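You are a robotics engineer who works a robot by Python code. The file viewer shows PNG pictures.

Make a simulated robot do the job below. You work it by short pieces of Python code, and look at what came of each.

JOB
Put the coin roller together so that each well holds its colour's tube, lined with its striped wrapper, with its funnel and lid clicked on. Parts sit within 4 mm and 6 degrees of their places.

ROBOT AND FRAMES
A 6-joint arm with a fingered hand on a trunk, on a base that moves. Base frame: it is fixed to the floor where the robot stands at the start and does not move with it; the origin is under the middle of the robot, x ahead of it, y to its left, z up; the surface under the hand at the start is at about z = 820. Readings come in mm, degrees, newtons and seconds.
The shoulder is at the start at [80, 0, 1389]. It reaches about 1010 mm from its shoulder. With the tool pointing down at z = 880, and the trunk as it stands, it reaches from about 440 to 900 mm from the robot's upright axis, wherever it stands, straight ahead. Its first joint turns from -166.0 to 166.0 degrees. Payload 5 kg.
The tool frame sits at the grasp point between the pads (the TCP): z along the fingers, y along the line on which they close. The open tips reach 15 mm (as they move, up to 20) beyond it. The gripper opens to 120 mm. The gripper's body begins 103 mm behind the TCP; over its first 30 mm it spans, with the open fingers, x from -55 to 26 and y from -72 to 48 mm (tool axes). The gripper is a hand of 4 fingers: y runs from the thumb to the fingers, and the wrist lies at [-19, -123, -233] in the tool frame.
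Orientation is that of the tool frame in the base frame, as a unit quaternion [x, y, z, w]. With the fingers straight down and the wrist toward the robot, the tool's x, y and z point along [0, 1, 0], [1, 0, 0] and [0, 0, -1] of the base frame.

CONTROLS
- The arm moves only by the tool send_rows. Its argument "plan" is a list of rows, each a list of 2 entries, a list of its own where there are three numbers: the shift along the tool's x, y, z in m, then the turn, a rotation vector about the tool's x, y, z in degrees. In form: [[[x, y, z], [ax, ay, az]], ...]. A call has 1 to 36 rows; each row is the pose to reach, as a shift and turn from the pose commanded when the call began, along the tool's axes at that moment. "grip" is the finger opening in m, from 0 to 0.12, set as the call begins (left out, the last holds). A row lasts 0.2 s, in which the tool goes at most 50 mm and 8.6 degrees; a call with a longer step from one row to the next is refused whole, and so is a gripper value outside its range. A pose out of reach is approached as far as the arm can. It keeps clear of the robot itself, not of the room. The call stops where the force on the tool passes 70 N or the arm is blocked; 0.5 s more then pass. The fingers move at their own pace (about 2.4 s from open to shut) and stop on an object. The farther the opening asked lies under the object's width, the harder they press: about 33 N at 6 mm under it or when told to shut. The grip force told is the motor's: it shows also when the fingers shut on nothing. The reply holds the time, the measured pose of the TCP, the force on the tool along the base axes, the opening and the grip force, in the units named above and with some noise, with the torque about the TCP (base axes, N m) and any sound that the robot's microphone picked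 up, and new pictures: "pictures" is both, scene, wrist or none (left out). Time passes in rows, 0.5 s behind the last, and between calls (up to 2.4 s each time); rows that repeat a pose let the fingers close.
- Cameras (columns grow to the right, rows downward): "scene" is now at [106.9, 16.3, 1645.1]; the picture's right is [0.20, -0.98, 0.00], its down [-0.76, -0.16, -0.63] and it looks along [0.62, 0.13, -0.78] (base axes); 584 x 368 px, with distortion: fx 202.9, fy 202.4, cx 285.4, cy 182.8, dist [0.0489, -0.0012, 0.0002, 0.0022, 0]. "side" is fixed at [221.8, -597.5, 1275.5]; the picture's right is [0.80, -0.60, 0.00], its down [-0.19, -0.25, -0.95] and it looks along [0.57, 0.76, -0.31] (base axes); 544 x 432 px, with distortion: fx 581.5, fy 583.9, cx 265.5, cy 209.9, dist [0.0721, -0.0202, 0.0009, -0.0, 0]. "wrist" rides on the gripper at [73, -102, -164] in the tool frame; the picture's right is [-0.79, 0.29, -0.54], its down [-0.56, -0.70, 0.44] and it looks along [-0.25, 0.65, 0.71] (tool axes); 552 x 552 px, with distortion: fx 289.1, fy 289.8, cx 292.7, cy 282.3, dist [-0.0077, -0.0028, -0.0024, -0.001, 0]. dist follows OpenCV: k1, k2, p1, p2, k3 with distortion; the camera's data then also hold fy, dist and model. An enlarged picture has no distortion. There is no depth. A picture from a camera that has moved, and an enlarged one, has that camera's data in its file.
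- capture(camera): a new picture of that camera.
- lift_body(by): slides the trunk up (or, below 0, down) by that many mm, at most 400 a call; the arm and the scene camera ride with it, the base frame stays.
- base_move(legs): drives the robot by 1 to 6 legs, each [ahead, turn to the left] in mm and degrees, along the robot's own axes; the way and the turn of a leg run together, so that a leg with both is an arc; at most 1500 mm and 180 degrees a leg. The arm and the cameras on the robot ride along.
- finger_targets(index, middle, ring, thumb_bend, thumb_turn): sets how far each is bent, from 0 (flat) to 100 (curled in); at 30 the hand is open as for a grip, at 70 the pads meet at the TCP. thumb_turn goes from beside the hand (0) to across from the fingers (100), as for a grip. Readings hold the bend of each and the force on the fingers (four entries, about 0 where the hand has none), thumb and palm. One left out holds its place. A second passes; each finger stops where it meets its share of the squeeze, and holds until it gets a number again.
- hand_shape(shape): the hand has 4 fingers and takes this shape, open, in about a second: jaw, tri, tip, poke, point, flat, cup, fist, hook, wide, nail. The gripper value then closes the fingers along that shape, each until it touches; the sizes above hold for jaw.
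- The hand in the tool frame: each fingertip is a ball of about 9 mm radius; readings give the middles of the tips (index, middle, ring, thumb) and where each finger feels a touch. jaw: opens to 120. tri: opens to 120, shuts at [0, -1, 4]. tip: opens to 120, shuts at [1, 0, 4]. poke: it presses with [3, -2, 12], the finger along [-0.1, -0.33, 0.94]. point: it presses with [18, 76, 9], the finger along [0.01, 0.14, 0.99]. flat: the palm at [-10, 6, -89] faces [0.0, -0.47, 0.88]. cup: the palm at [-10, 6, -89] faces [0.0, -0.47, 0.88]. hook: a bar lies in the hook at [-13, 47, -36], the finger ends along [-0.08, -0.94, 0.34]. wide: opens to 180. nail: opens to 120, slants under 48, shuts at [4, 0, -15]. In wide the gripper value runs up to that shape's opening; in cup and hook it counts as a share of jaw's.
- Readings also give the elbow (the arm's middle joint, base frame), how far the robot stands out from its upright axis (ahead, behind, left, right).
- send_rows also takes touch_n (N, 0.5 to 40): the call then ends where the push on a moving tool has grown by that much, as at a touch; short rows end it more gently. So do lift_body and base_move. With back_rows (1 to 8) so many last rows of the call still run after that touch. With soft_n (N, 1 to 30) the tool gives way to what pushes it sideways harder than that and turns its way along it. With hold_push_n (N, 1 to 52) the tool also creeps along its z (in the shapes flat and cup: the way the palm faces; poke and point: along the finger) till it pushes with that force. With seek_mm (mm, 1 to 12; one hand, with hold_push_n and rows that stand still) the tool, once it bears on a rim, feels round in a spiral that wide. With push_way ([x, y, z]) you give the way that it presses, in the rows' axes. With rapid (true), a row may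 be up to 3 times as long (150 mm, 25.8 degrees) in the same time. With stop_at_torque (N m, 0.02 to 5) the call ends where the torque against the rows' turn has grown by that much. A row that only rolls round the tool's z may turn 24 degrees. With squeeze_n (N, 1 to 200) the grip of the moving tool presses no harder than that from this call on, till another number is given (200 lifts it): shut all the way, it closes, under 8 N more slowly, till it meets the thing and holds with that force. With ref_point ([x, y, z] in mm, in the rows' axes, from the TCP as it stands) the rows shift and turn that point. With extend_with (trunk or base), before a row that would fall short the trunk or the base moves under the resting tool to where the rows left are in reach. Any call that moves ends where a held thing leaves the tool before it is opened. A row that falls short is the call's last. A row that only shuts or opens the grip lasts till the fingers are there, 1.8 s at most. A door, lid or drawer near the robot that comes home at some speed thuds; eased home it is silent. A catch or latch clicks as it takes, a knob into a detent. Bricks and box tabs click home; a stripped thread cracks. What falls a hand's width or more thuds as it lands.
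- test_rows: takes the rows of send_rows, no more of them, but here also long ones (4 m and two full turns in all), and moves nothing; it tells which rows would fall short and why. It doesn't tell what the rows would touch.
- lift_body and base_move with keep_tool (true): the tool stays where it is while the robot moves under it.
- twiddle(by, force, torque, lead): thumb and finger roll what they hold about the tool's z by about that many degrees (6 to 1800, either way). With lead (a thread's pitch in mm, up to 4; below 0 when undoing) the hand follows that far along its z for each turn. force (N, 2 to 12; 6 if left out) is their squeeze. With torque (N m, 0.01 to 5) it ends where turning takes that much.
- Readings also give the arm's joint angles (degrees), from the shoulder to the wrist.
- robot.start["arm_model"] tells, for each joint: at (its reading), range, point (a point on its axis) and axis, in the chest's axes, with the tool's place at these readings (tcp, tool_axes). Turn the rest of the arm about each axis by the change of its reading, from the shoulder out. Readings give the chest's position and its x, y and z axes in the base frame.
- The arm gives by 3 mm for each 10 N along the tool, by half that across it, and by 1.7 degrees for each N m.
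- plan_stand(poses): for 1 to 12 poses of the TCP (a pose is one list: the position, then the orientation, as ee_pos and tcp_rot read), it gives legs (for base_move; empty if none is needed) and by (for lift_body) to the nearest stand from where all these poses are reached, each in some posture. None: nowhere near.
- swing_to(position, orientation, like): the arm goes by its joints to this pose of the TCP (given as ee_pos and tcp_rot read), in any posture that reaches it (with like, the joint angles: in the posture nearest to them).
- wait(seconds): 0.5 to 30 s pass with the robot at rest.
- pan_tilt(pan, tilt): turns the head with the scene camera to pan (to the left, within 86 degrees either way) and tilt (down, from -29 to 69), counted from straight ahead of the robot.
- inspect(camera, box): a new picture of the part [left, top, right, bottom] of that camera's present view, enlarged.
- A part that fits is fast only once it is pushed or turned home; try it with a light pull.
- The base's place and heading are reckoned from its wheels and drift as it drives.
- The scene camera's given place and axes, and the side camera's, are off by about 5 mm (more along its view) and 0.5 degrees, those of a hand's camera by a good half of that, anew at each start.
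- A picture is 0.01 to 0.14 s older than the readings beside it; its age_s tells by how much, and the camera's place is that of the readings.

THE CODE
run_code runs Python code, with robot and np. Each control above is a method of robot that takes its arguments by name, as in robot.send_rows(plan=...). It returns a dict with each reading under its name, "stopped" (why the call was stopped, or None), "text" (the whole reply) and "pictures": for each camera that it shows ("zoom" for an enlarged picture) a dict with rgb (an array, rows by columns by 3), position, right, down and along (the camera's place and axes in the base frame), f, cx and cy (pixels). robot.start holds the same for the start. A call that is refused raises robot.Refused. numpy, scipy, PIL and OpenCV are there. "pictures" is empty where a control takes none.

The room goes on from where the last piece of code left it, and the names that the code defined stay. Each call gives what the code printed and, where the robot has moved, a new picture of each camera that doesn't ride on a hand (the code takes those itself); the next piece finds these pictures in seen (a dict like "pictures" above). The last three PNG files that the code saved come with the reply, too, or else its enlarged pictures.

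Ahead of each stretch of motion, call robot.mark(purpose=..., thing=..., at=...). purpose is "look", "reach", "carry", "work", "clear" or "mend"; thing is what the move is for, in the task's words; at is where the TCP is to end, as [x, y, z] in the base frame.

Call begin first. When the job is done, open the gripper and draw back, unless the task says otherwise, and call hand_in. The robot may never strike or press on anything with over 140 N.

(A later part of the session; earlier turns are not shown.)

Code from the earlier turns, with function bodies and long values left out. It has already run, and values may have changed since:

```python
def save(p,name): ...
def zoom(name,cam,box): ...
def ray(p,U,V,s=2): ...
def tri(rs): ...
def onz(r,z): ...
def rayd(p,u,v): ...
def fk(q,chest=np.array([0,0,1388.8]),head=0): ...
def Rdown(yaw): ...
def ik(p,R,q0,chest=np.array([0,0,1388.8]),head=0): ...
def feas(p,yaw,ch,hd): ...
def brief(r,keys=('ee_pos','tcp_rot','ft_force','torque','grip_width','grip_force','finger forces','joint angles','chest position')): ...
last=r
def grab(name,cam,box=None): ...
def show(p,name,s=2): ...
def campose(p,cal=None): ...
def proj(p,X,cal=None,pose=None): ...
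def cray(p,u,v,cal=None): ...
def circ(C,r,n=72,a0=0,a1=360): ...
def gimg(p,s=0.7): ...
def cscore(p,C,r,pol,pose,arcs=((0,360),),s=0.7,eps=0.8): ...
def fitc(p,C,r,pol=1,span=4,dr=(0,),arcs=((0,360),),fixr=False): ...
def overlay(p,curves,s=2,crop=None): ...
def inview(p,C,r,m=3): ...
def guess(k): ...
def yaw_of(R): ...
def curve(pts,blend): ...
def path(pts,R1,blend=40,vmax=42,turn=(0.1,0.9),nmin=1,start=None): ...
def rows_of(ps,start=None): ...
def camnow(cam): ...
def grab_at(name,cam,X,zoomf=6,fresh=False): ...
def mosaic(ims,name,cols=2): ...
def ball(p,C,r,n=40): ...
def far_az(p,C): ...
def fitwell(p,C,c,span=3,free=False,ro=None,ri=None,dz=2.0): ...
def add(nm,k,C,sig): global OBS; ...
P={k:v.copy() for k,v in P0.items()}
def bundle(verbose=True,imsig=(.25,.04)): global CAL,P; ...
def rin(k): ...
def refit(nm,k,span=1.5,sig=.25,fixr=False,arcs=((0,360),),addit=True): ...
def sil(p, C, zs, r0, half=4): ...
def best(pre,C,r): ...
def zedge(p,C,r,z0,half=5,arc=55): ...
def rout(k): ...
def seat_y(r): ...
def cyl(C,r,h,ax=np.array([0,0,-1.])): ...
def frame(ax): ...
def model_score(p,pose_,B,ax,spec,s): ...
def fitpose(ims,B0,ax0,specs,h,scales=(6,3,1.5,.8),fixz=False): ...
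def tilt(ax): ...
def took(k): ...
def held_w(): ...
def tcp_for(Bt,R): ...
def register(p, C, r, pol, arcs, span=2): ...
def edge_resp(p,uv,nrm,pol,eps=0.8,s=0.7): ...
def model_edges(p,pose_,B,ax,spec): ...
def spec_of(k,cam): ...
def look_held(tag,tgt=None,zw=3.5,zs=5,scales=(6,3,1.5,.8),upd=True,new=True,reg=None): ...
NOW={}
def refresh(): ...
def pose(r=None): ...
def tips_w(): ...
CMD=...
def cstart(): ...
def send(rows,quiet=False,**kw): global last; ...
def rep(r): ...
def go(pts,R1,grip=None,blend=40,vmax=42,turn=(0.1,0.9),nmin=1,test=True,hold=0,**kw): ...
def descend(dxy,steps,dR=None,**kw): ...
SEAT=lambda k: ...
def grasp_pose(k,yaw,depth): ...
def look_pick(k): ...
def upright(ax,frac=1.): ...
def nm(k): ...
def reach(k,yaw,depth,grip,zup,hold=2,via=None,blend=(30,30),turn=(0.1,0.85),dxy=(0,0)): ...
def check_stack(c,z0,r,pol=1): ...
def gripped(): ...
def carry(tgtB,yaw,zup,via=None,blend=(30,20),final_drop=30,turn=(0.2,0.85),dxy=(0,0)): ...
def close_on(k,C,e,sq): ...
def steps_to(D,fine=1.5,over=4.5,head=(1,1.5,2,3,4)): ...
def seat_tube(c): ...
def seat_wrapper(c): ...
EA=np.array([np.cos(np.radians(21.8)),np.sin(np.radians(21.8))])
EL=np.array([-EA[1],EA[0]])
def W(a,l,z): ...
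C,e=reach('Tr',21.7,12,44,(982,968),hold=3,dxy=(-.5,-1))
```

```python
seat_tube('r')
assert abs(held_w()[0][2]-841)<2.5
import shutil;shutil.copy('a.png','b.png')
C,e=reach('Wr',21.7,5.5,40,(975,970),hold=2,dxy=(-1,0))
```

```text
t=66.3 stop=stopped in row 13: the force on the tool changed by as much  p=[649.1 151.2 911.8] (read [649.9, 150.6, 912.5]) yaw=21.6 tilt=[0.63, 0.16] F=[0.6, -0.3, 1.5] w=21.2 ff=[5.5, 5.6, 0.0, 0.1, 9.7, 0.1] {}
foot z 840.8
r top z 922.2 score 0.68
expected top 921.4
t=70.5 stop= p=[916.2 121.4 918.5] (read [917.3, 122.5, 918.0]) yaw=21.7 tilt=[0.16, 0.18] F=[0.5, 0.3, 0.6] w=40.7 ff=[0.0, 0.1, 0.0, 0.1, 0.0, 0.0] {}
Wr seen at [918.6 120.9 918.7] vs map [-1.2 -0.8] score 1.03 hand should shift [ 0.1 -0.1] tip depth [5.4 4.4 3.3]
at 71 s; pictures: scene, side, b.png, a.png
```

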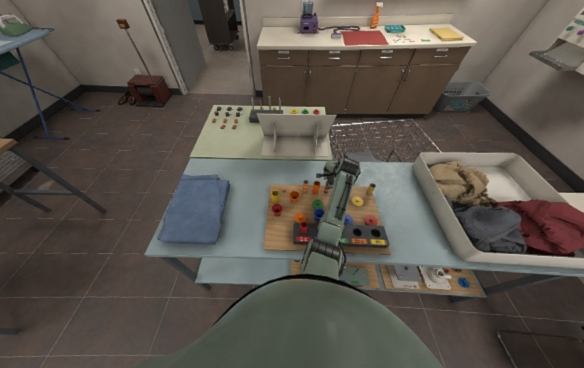

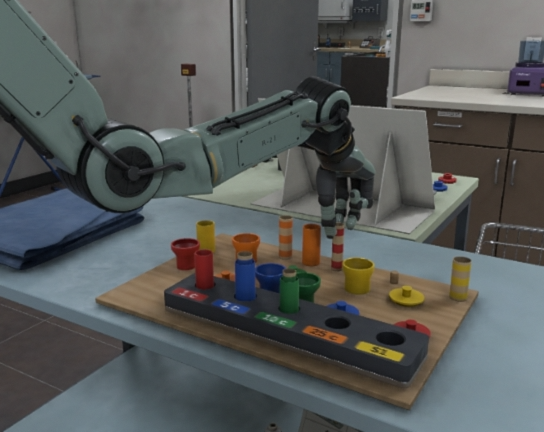

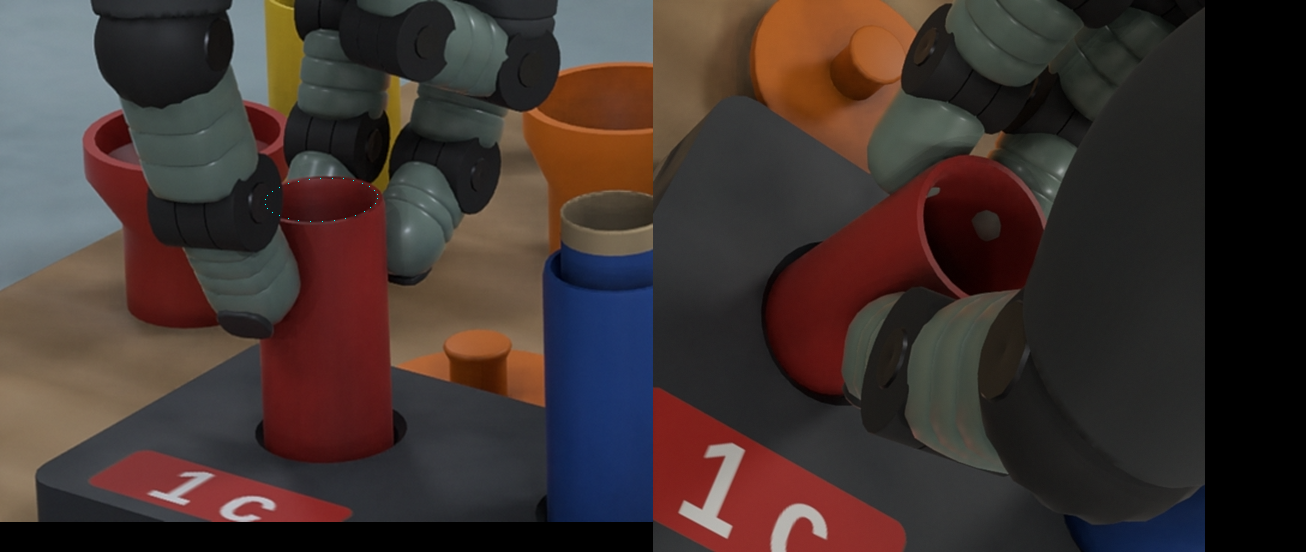

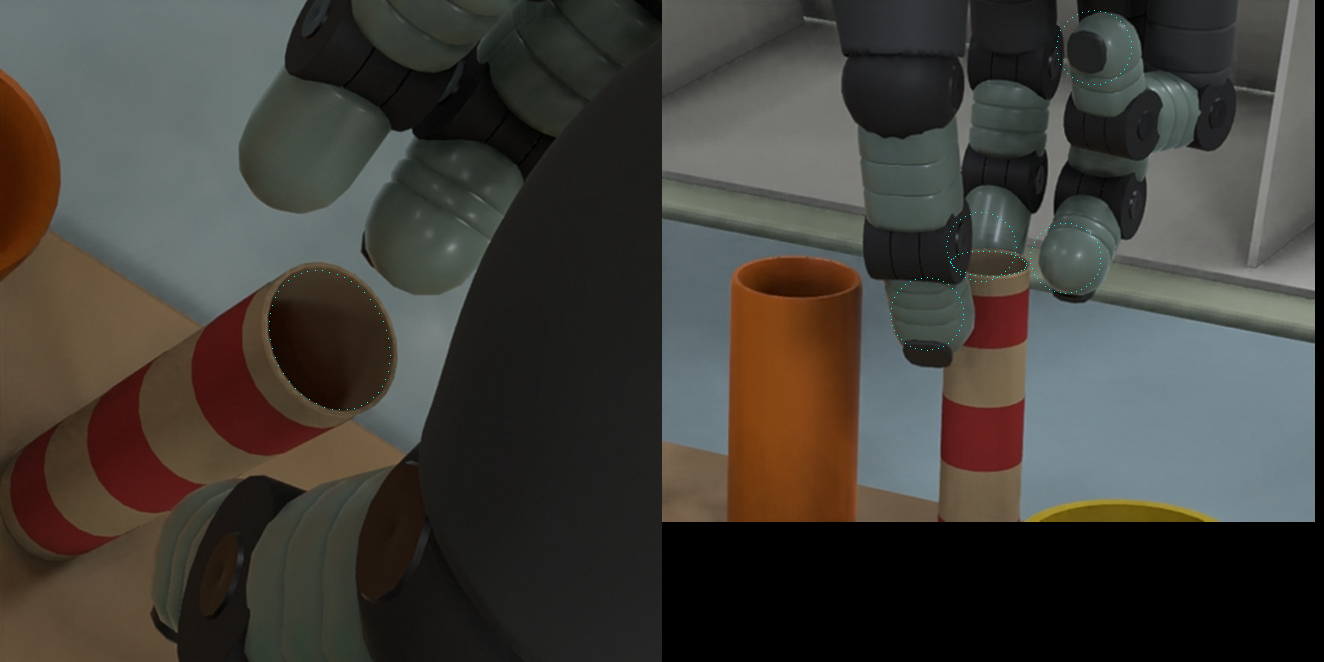

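```python
close_on('Wr',C,np.array([0,0,-1.6]),6);gripped()
carry(P['tr']+[0,0,7],21.7,(940,948),blend=(35,18),final_drop=75,dxy=(1,0))
B,ax=look_held('wr1','tr',reg=(P['tr'],rin('Tr'),1,100))
```

```text
t=72.4 stop= p=[916.3 120.9 916.6] (read [917.1, 120.2, 917.1]) yaw=21.6 tilt=[0.34, 0.21] F=[-0.5, -1.2, 1.0] w=12.7 ff=[2.8, 2.6, 0.1, 0.1, 4.7, 0.0] {'mean force': [0.13, -0.03, 0.0]}
 tips [[12.1, 11.3, 5.1], [-11.1, 15.5, 5.1], [-33.1, -9.1, -69.7], [-0.3, -19.2, 3.4]] touch [[5.3, 5.2, 5.3], [-7.8, 9.7, 5.0], None, [-2.1, -10.5, 3.1]]
t=75.3 stop= p=[ 649.6  151.8 1013.3] (read [650.7, 151.4, 1014.5]) yaw=21.7 tilt=[-0.09, -0.01] F=[-0.3, 0.4, -1.0] w=12.7 ff=[3.0, 3.2, 0.1, 0.1, 5.1, 0.0] {}
 reg wrist [1.21, -1.74, 0.8] 1.71 reg side [0.31, -0.45, -0.57] 1.78
Wr bottom [651.5 146.4 928.2] moved [1.33, -3.52, -0.85] tilt [0.29, 0.79] score [1.05, 1.21] | in tool [-5.76, -0.06, 85.03] | to target [0.64, -1.63, 6.88]
at 75 s; pictures: scene, side, a.png
```

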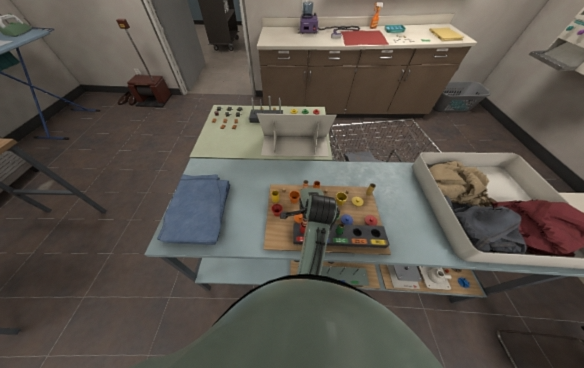

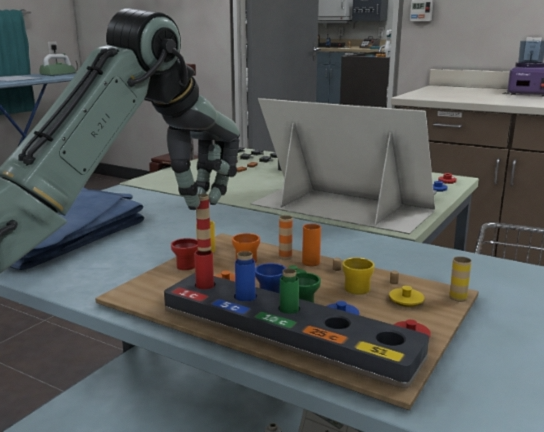

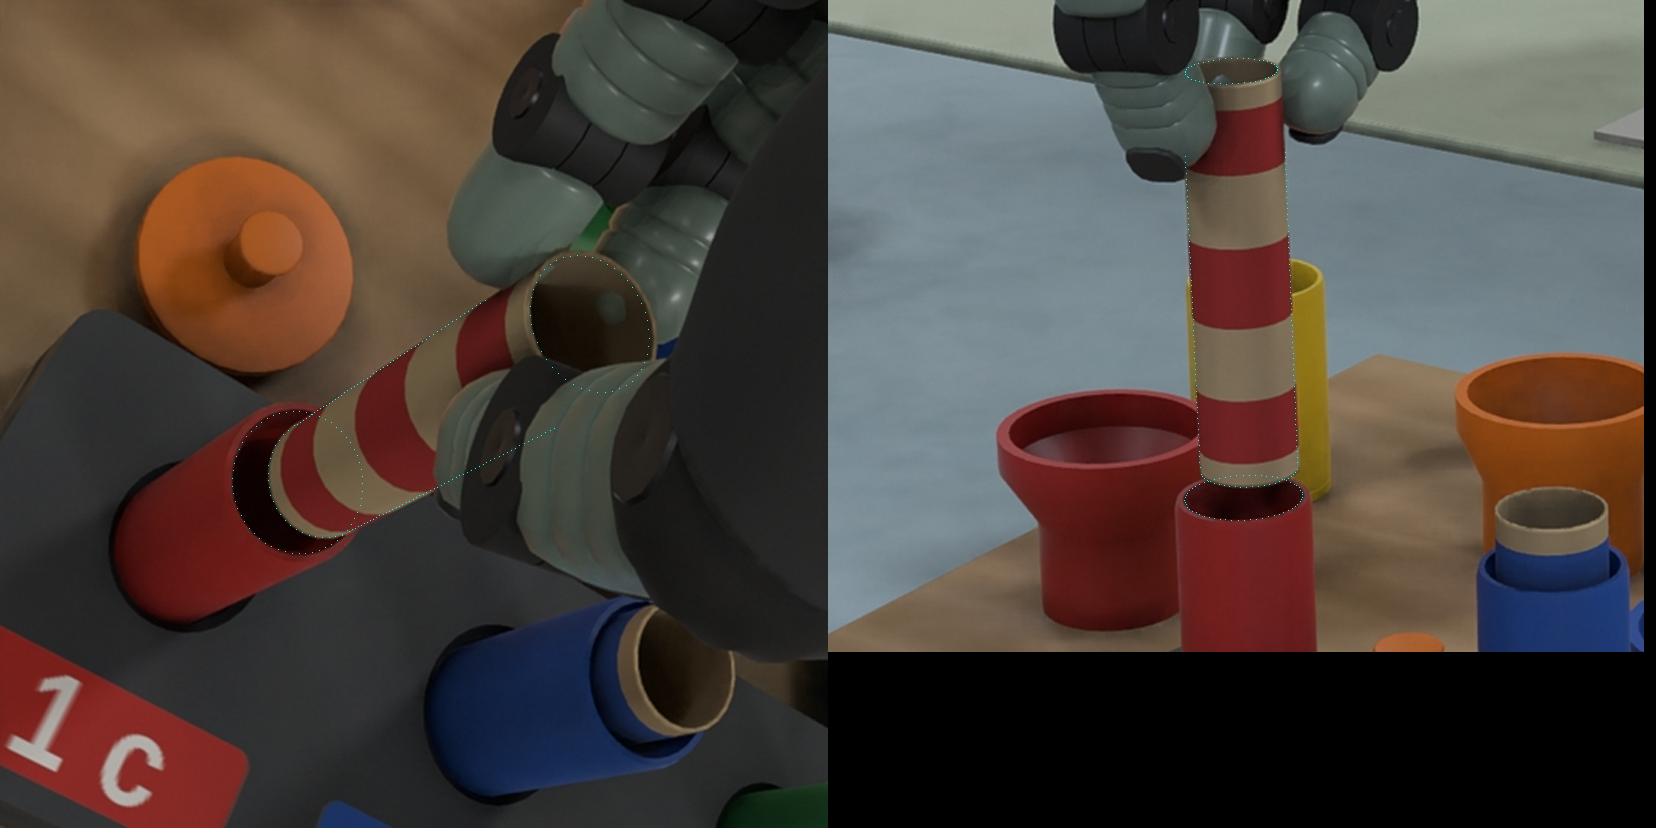

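```python
seat_wrapper('r')
assert held_w()[0][2]<860
shutil.copy('a.png','b.png')
C,e=reach('To',21.7,12,50,(980,962),hold=3,dxy=(-1,-.5))
mosaic([check_stack('r',934,rin('Wr'))],'c',1)
```

```text
t=79.6 stop= p=[650.8 151.1 936.7] (read [650.6, 151.3, 936.6]) yaw=21.6 tilt=[0.31, 0.65] F=[-0.5, -0.2, 0.4] w=12.6 ff=[3.3, 3.1, 0.0, 0.0, 5.2, 0.1] {}
foot z 851.6
t=84.0 stop= p=[897.4 170.2 896.4] (read [898.1, 169.2, 894.3]) yaw=21.7 tilt=[-0.18, 0.14] F=[1.0, 0.7, 0.4] w=49.2 ff=[0.0, 0.0, 0.0, 0.1, 0.0, 0.0] {}
To seen at [899.3 171.2 904.7] vs map [ 0.1 -0.8] score 0.85 hand should shift [0.1 1.7] tip depth [13.1 13.2 12.5]
r top z 934.2 score 1.3
at 84 s; pictures: scene, side, b.png, a.png, c.png
```

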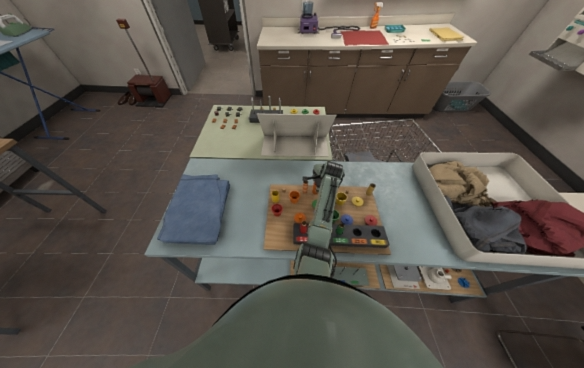

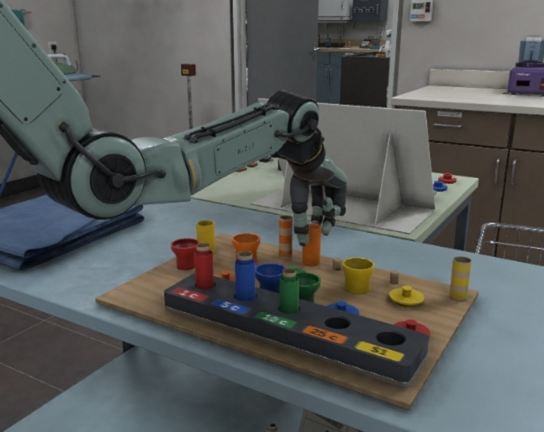

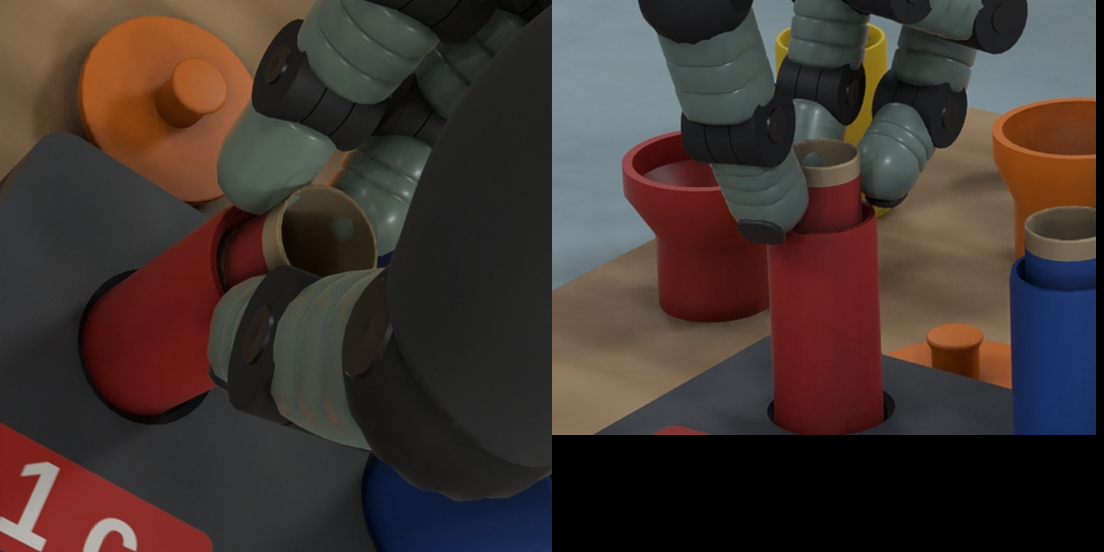

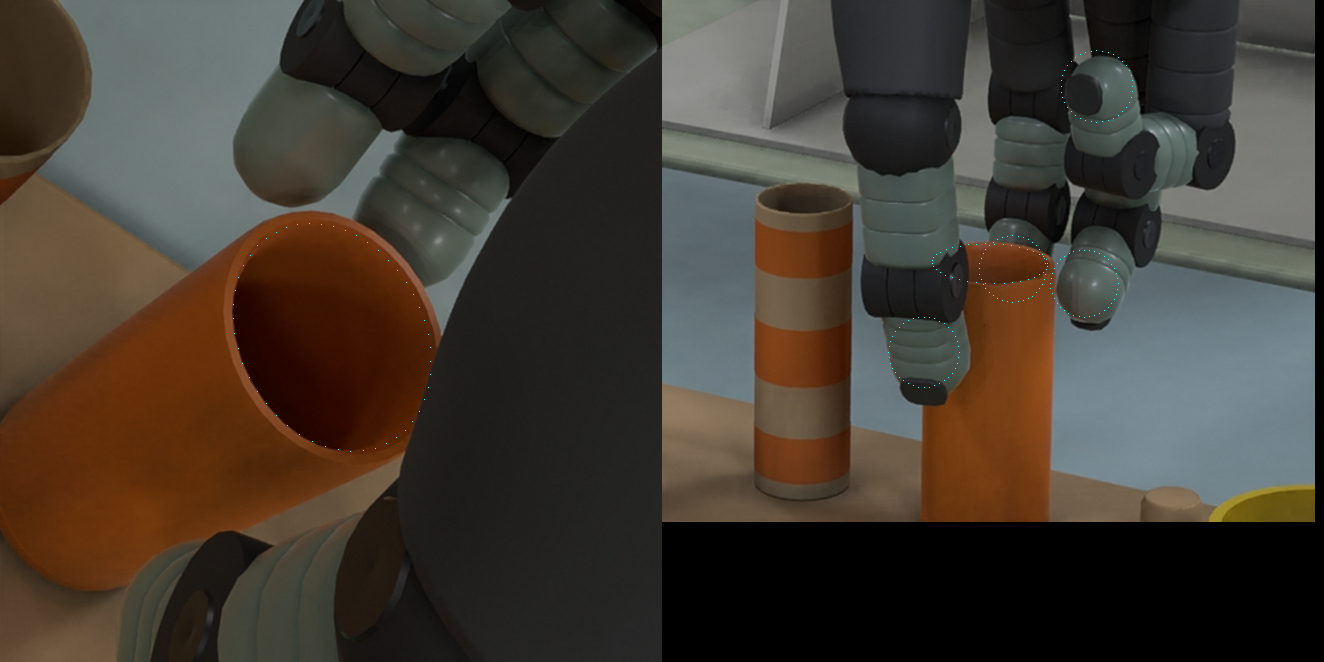

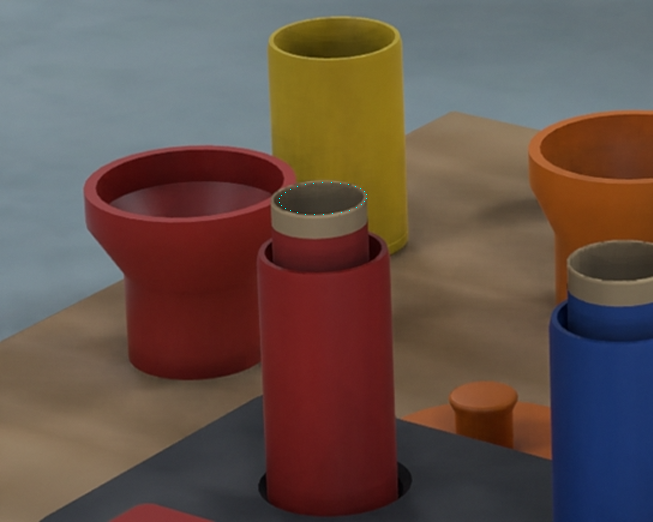

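```python
close_on('To',C,e*.9,12);gripped()
carry(P['Ho']+[0,0,7],21.7,(904,898),blend=(20,16),final_drop=32,dxy=(0,1))
B,ax=look_held('to1','Ho')
```

```text
t=85.5 stop= p=[896.9 172.6 896.4] (read [897.2, 172.9, 896.0]) yaw=21.7 tilt=[-0.05, 0.01] F=[-0.9, -0.1, 0.5] w=25.0 ff=[4.7, 3.5, 0.0, 0.0, 7.8, 0.0] {'mean force': [0.2, 0.28, 0.45]}
 tips [[11.3, 19.0, 4.9], [-10.1, 21.4, 5.3], [-33.0, -7.1, -68.2], [0.4, -25.3, 3.8]] touch [[7.7, 13.8, 5.2], [-8.4, 14.0, 3.9], None, [-2.0, -18.5, 4.2]]
t=88.4 stop= p=[738.1 -68.2 938. ] (read [738.0, -69.0, 938.1]) yaw=21.8 tilt=[-0.03, 0.22] F=[0.2, 0.1, 0.3] w=23.9 ff=[6.4, 5.9, 0.0, 0.1, 11.6, 0.0] {}
 reg wrist [0.79, -1.7, 0.62] 1.14 reg side [-0.02, 0.0, -0.02] 1.54
To bottom [738.8 -72.3 873.1] moved [0.03, -2.46, -0.69] tilt [0.43, -0.36] score [0.67, 0.8] | in tool [-4.3, -0.88, 64.83] | to target [-0.07, -1.74, 7.48]
at 88 s; pictures: scene, side, a.png
```

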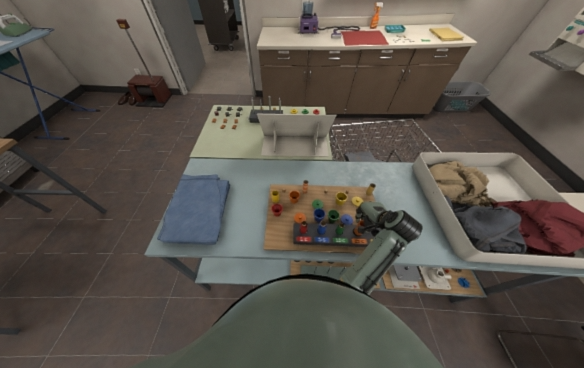

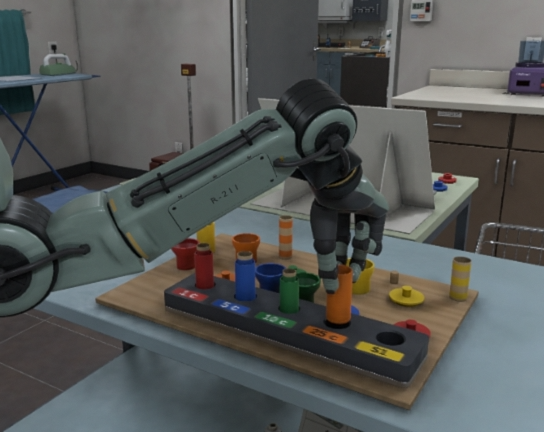

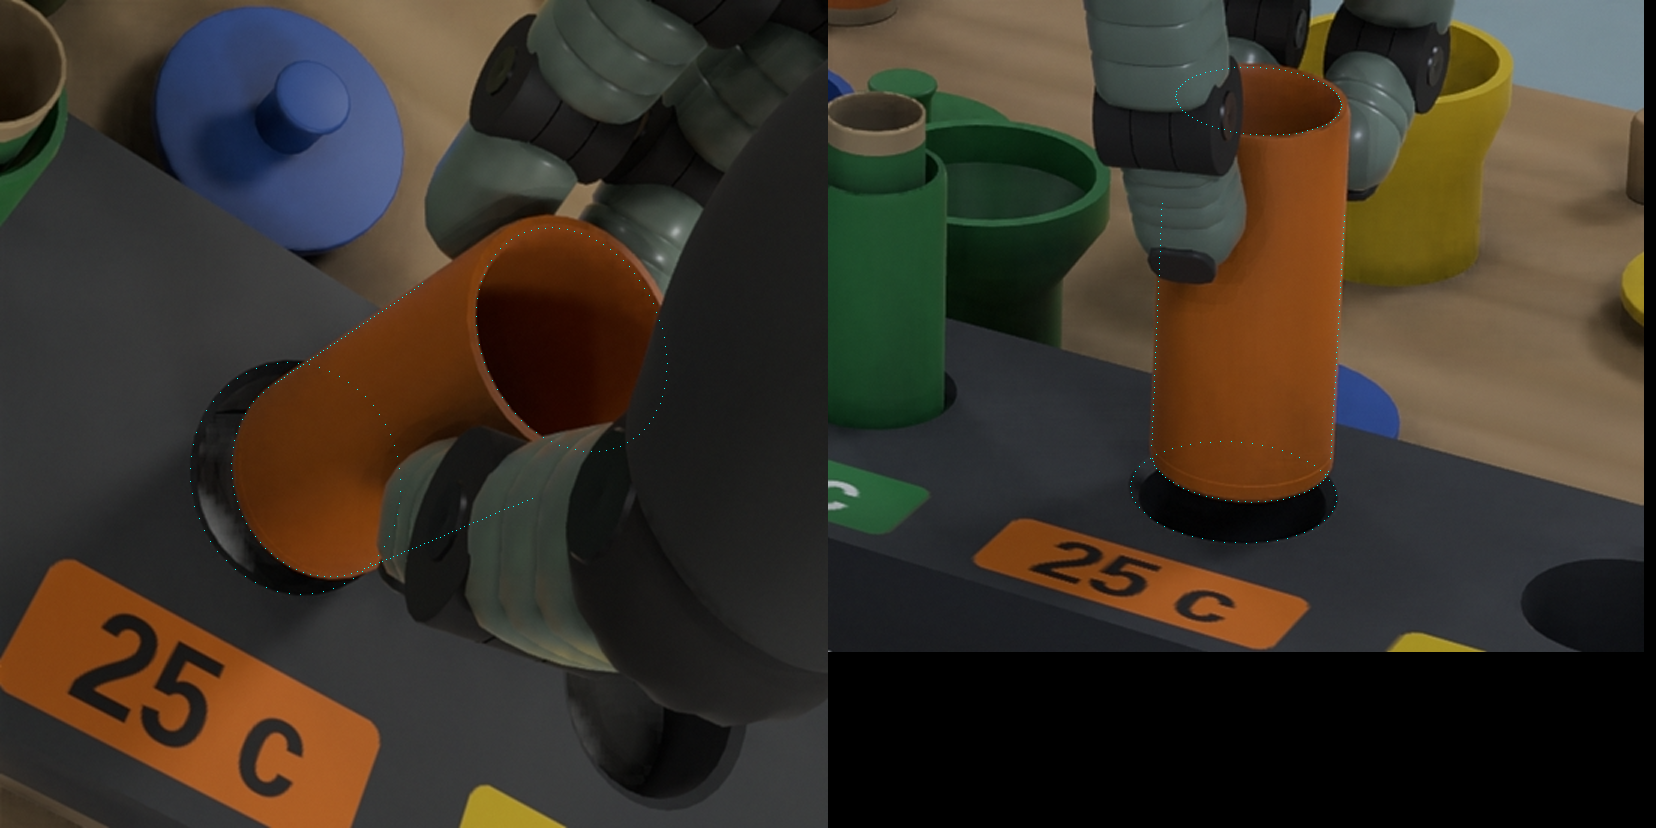

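```python
seat_tube('o')
assert abs(held_w()[0][2]-841)<2.5
shutil.copy('a.png','b.png')
C,e=reach('Wo',21.7,6,42,(978,965),hold=2,dxy=(-.5,-.5))
```

```text
t=91.5 stop=stopped in row 13: the force on the tool changed by as much  p=[736.5 -65.1 904.3] (read [737.3, -65.5, 906.0]) yaw=21.7 tilt=[0.05, -0.38] F=[0.3, -0.4, 0.0] w=24.0 ff=[6.7, 6.3, 0.0, 0.0, 12.1, 0.0] {}
foot z 839.5
o top z 916.1 score 0.51
expected top 915.1
t=96.0 stop= p=[877.  225.4 913.3] (read [876.4, 224.6, 914.7]) yaw=21.6 tilt=[0.29, -0.0] F=[0.3, -0.5, -0.2] w=40.3 ff=[0.0, 0.0, 0.0, 0.0, 0.1, 0.0] {}
Wo seen at [877.6 223.8 912.6] vs map [-0.6 -0.5] score 1.01 hand should shift [-1.5 -1.1] tip depth [4.5 3.6 3.4]
at 96 s; pictures: scene, side, b.png, a.png
```

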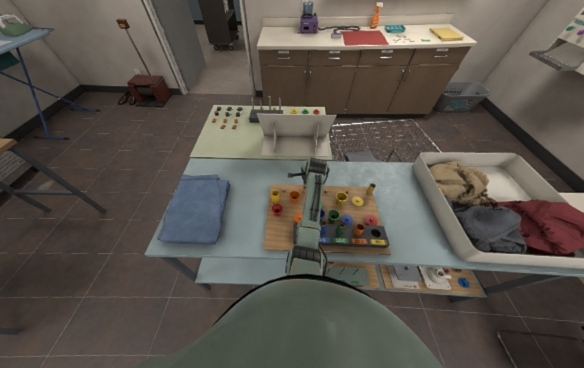

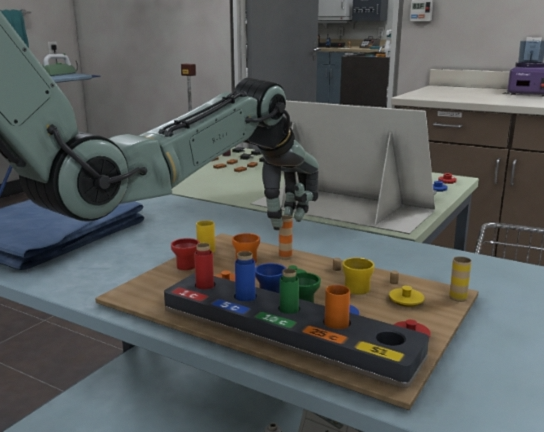

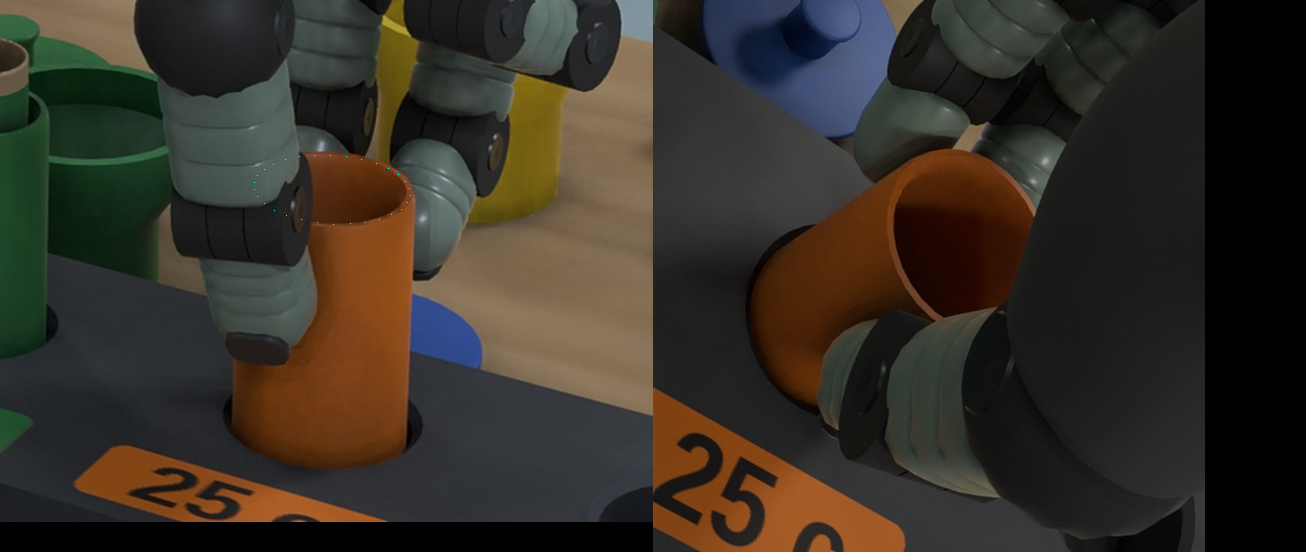

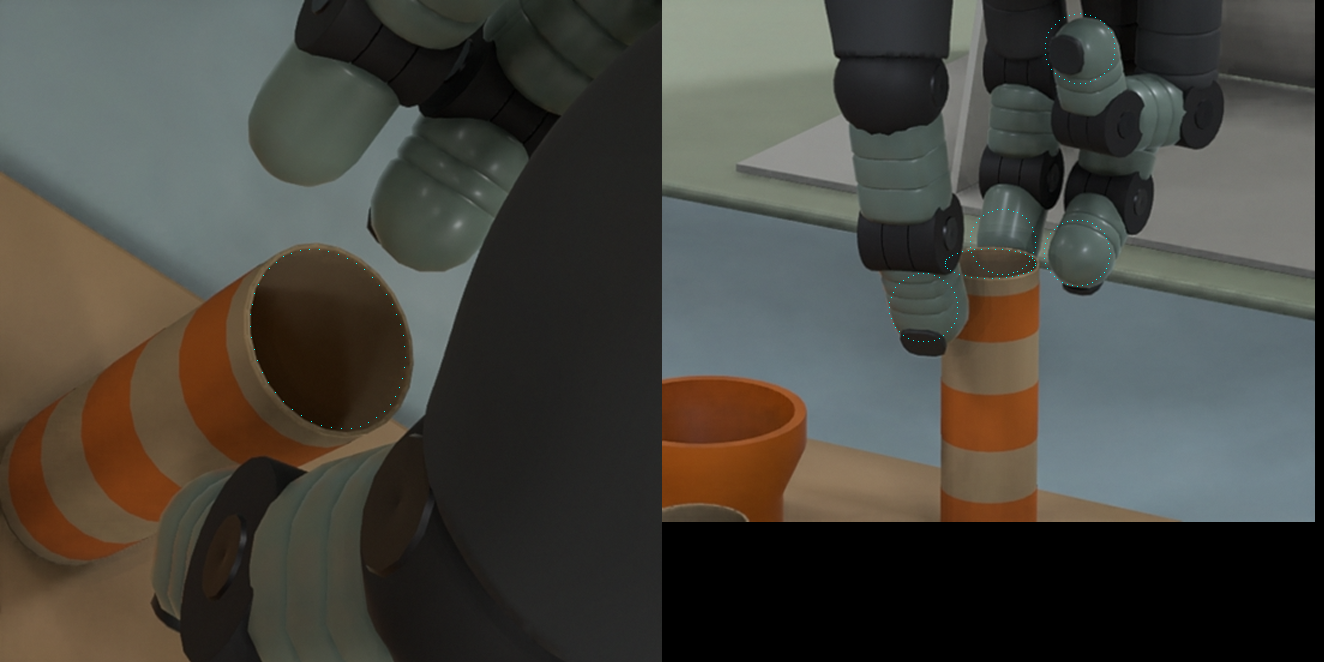

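```python
def cstart(): return (NOW['p']+np.array(last['ee_pos']))/2,CMD['R'].copy()
close_on('Wo',C,e+[0,0,-2.2],6);gripped()
carry(P['to']+[0,0,7],21.7,(930,942),blend=(35,18),final_drop=68,dxy=(0.5,1.5))
B,ax=look_held('wo1','to',reg=(P['to'],rin('To'),1,100))
```

```text
t=97.9 stop= p=[877.  223.4 911.5] (read [875.5, 223.5, 909.6]) yaw=21.6 tilt=[0.26, 0.0] F=[0.5, 0.6, -0.8] w=19.4 ff=[3.4, 2.2, 0.0, 0.0, 5.3, 0.0] {'mean force': [-0.07, 0.08, -0.07]}
 tips [[11.9, 17.1, 5.5], [-12.9, 19.2, 4.1], [-33.2, -7.0, -74.2], [0.4, -21.6, 3.1]] touch [[5.2, 12.1, 5.7], [-6.2, 13.1, 3.1], None, [-1.6, -12.6, 2.3]]
t=100.9 stop= p=[ 739.2  -67.7 1001.9] (read [738.7, -67.8, 1002.1]) yaw=21.6 tilt=[0.26, 0.15] F=[0.4, -0.1, 0.1] w=17.4 ff=[4.1, 3.4, 0.0, 0.0, 6.1, 0.0] {}
 reg wrist [0.61, -2.06, 0.55] 1.73 reg side [0.14, -0.67, -0.78] 1.64
Wo bottom [740.8 -70.8 923.1] moved [0.52, -1.49, 0.38] tilt [0.86, -0.09] score [1.05, 1.22] | in tool [-3.58, -0.06, 78.82] | to target [1.94, -0.27, 7.97]
at 101 s; pictures: scene, side, a.png
```

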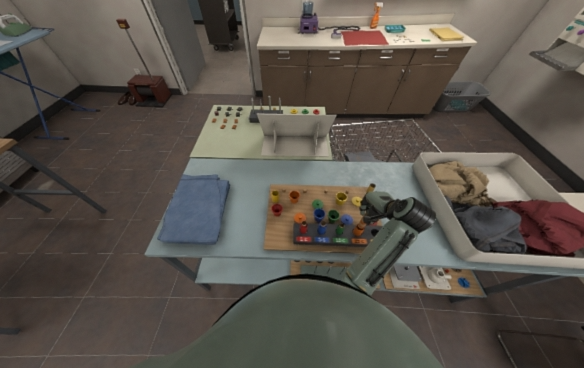

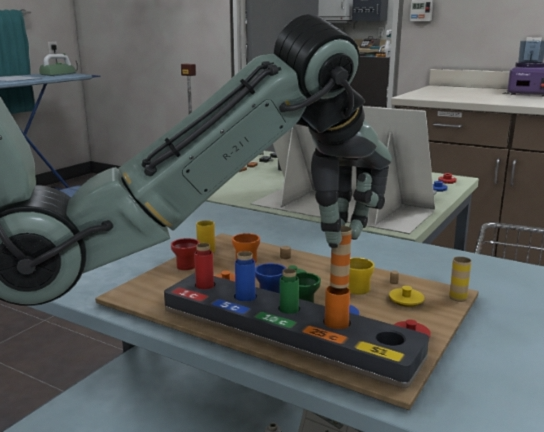

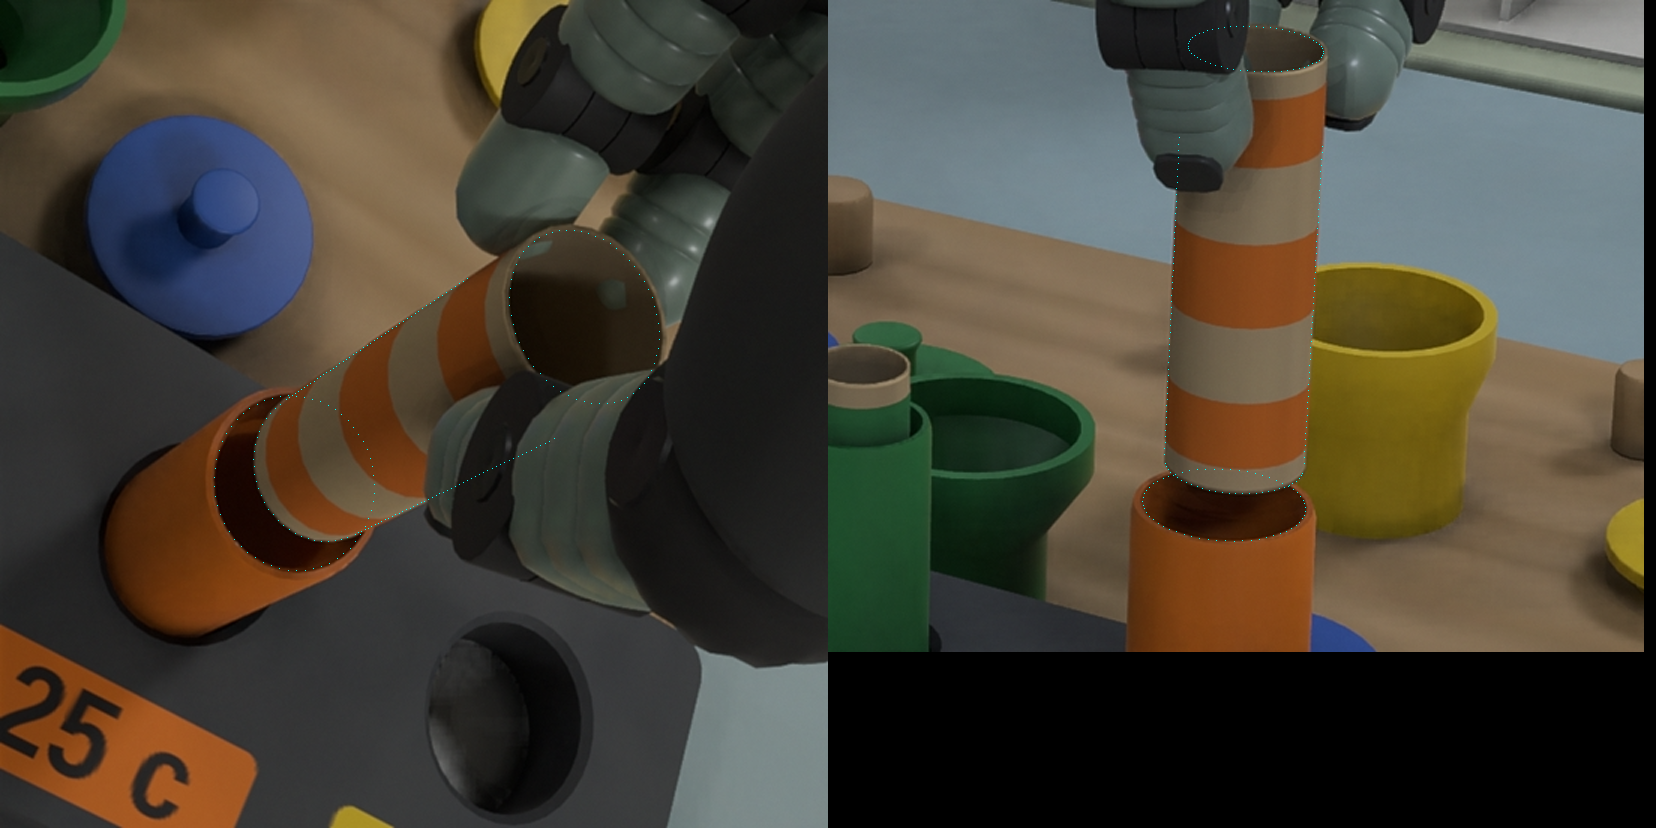

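```python
seat_wrapper('o')
assert held_w()[0][2]<860
shutil.copy('a.png','b.png')
C,e=reach('Ty',21.7,11,51,(978,955),hold=3,dxy=(0,-.5),blend=(30,35))
mosaic([check_stack('o',928,rin('Wo'))],'c',1)
```

```text
t=105.0 stop= p=[733.1 -67.1 929.9] (read [734.9, -67.0, 929.9]) yaw=21.6 tilt=[0.7, -0.21] F=[-1.0, 0.8, -0.6] w=16.9 ff=[3.5, 3.9, 0.0, 0.0, 5.9, 0.0] {}
foot z 851.1
t=110.4 stop= p=[765.1 345.3 882. ] (read [764.3, 345.5, 882.7]) yaw=22.0 tilt=[-0.01, 0.06] F=[-0.1, 0.1, 0.3] w=48.5 ff=[0.0, 0.1, 0.0, 0.0, 0.1, 0.0] {}
Ty seen at [769.4 342.5 890.6] vs map [ 1.7 -0.5] score 0.85 hand should shift [ 2.4 -2.2] tip depth [14.  13.7 12.3]
o top z 928.0 score 1.41
at 110 s; pictures: scene, side, b.png, a.png, c.png
```

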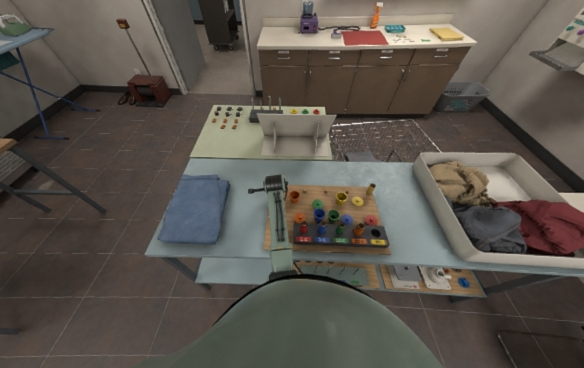

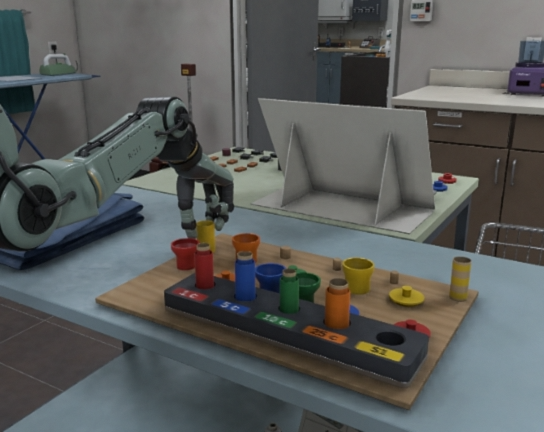

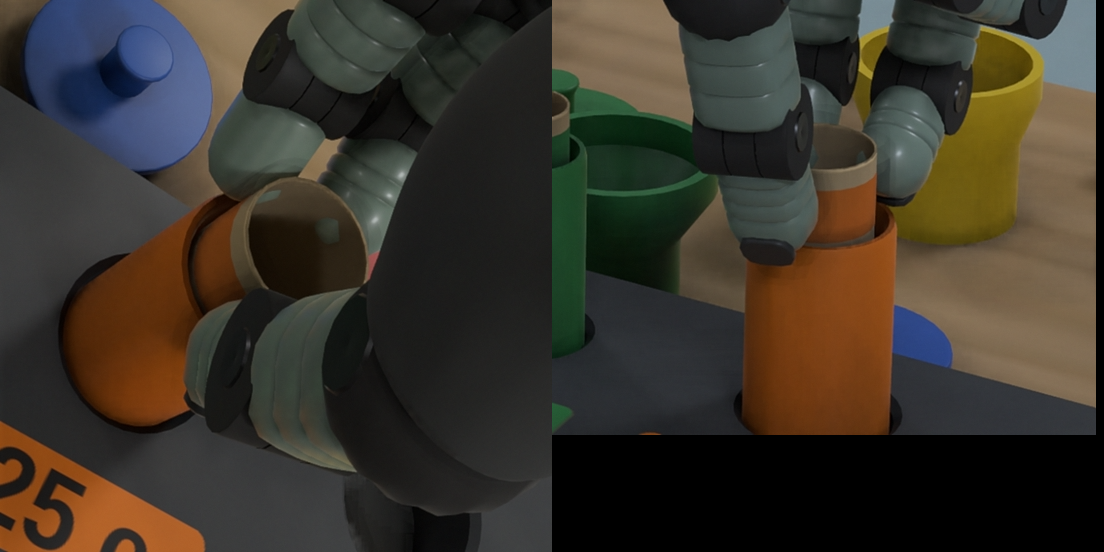

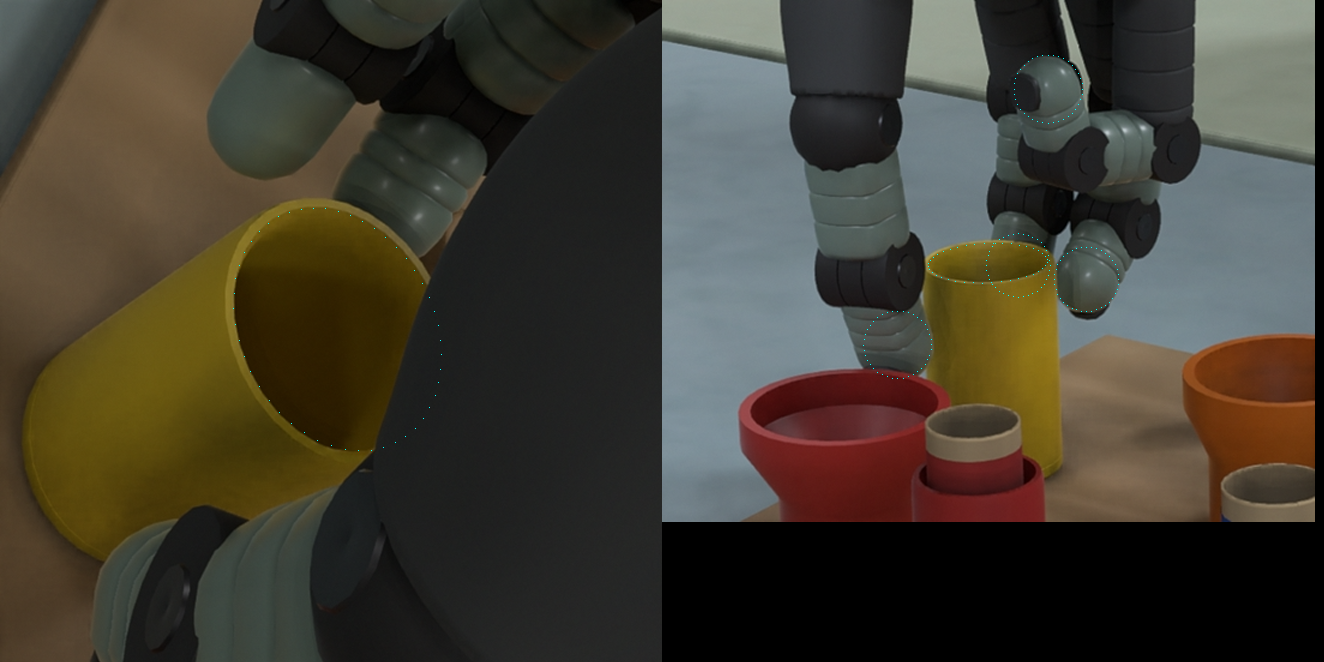

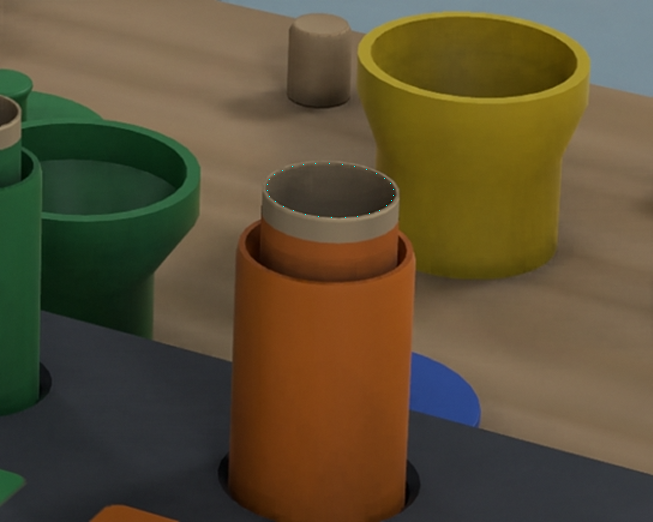

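```python
close_on('Ty',C,e*.9+[0,0,1],12);gripped()
carry(P['Hy']+[0,0,7],21.7,(905,898),via=[W(95,-135,905)],blend=(20,16),final_drop=32,dxy=(0,1))
B,ax=look_held('ty1','Hy')
```

```text
t=111.8 stop= p=[768.  341.7 883.8] (read [766.9, 341.9, 883.7]) yaw=21.9 tilt=[0.06, 0.03] F=[0.0, -0.4, 0.1] w=28.0 ff=[5.7, 3.3, 0.0, 0.0, 8.9, 0.0] {'mean force': [0.31, -0.05, 0.32]}
 tips [[11.7, 21.7, 5.2], [-10.8, 22.5, 4.6], [-33.1, -8.8, -69.7], [-1.1, -24.2, 2.8]] touch [[7.7, 16.1, 4.9], [-8.1, 17.2, 4.4], None, [-0.7, -18.2, 3.2]]
t=115.9 stop= p=[ 769.3 -140.9  924.6] (read [768.5, -141.1, 924.7]) yaw=21.6 tilt=[0.07, -0.13] F=[-0.3, 0.5, -1.4] w=26.1 ff=[7.9, 5.3, 0.1, 0.0, 12.1, 0.0] {}
 reg wrist [0.45, -2.58, 0.6] 1.03 reg side [0.01, -0.07, -0.06] 1.54
Ty bottom [ 770.2 -144.7  872.9] moved [0.08, -1.83, -0.01] tilt [0.49, 0.81] score [0.68, 0.8] | in tool [-3.73, -0.6, 51.68] | to target [1.94, -1.2, 7.25]
at 116 s; pictures: scene, side, a.png
```

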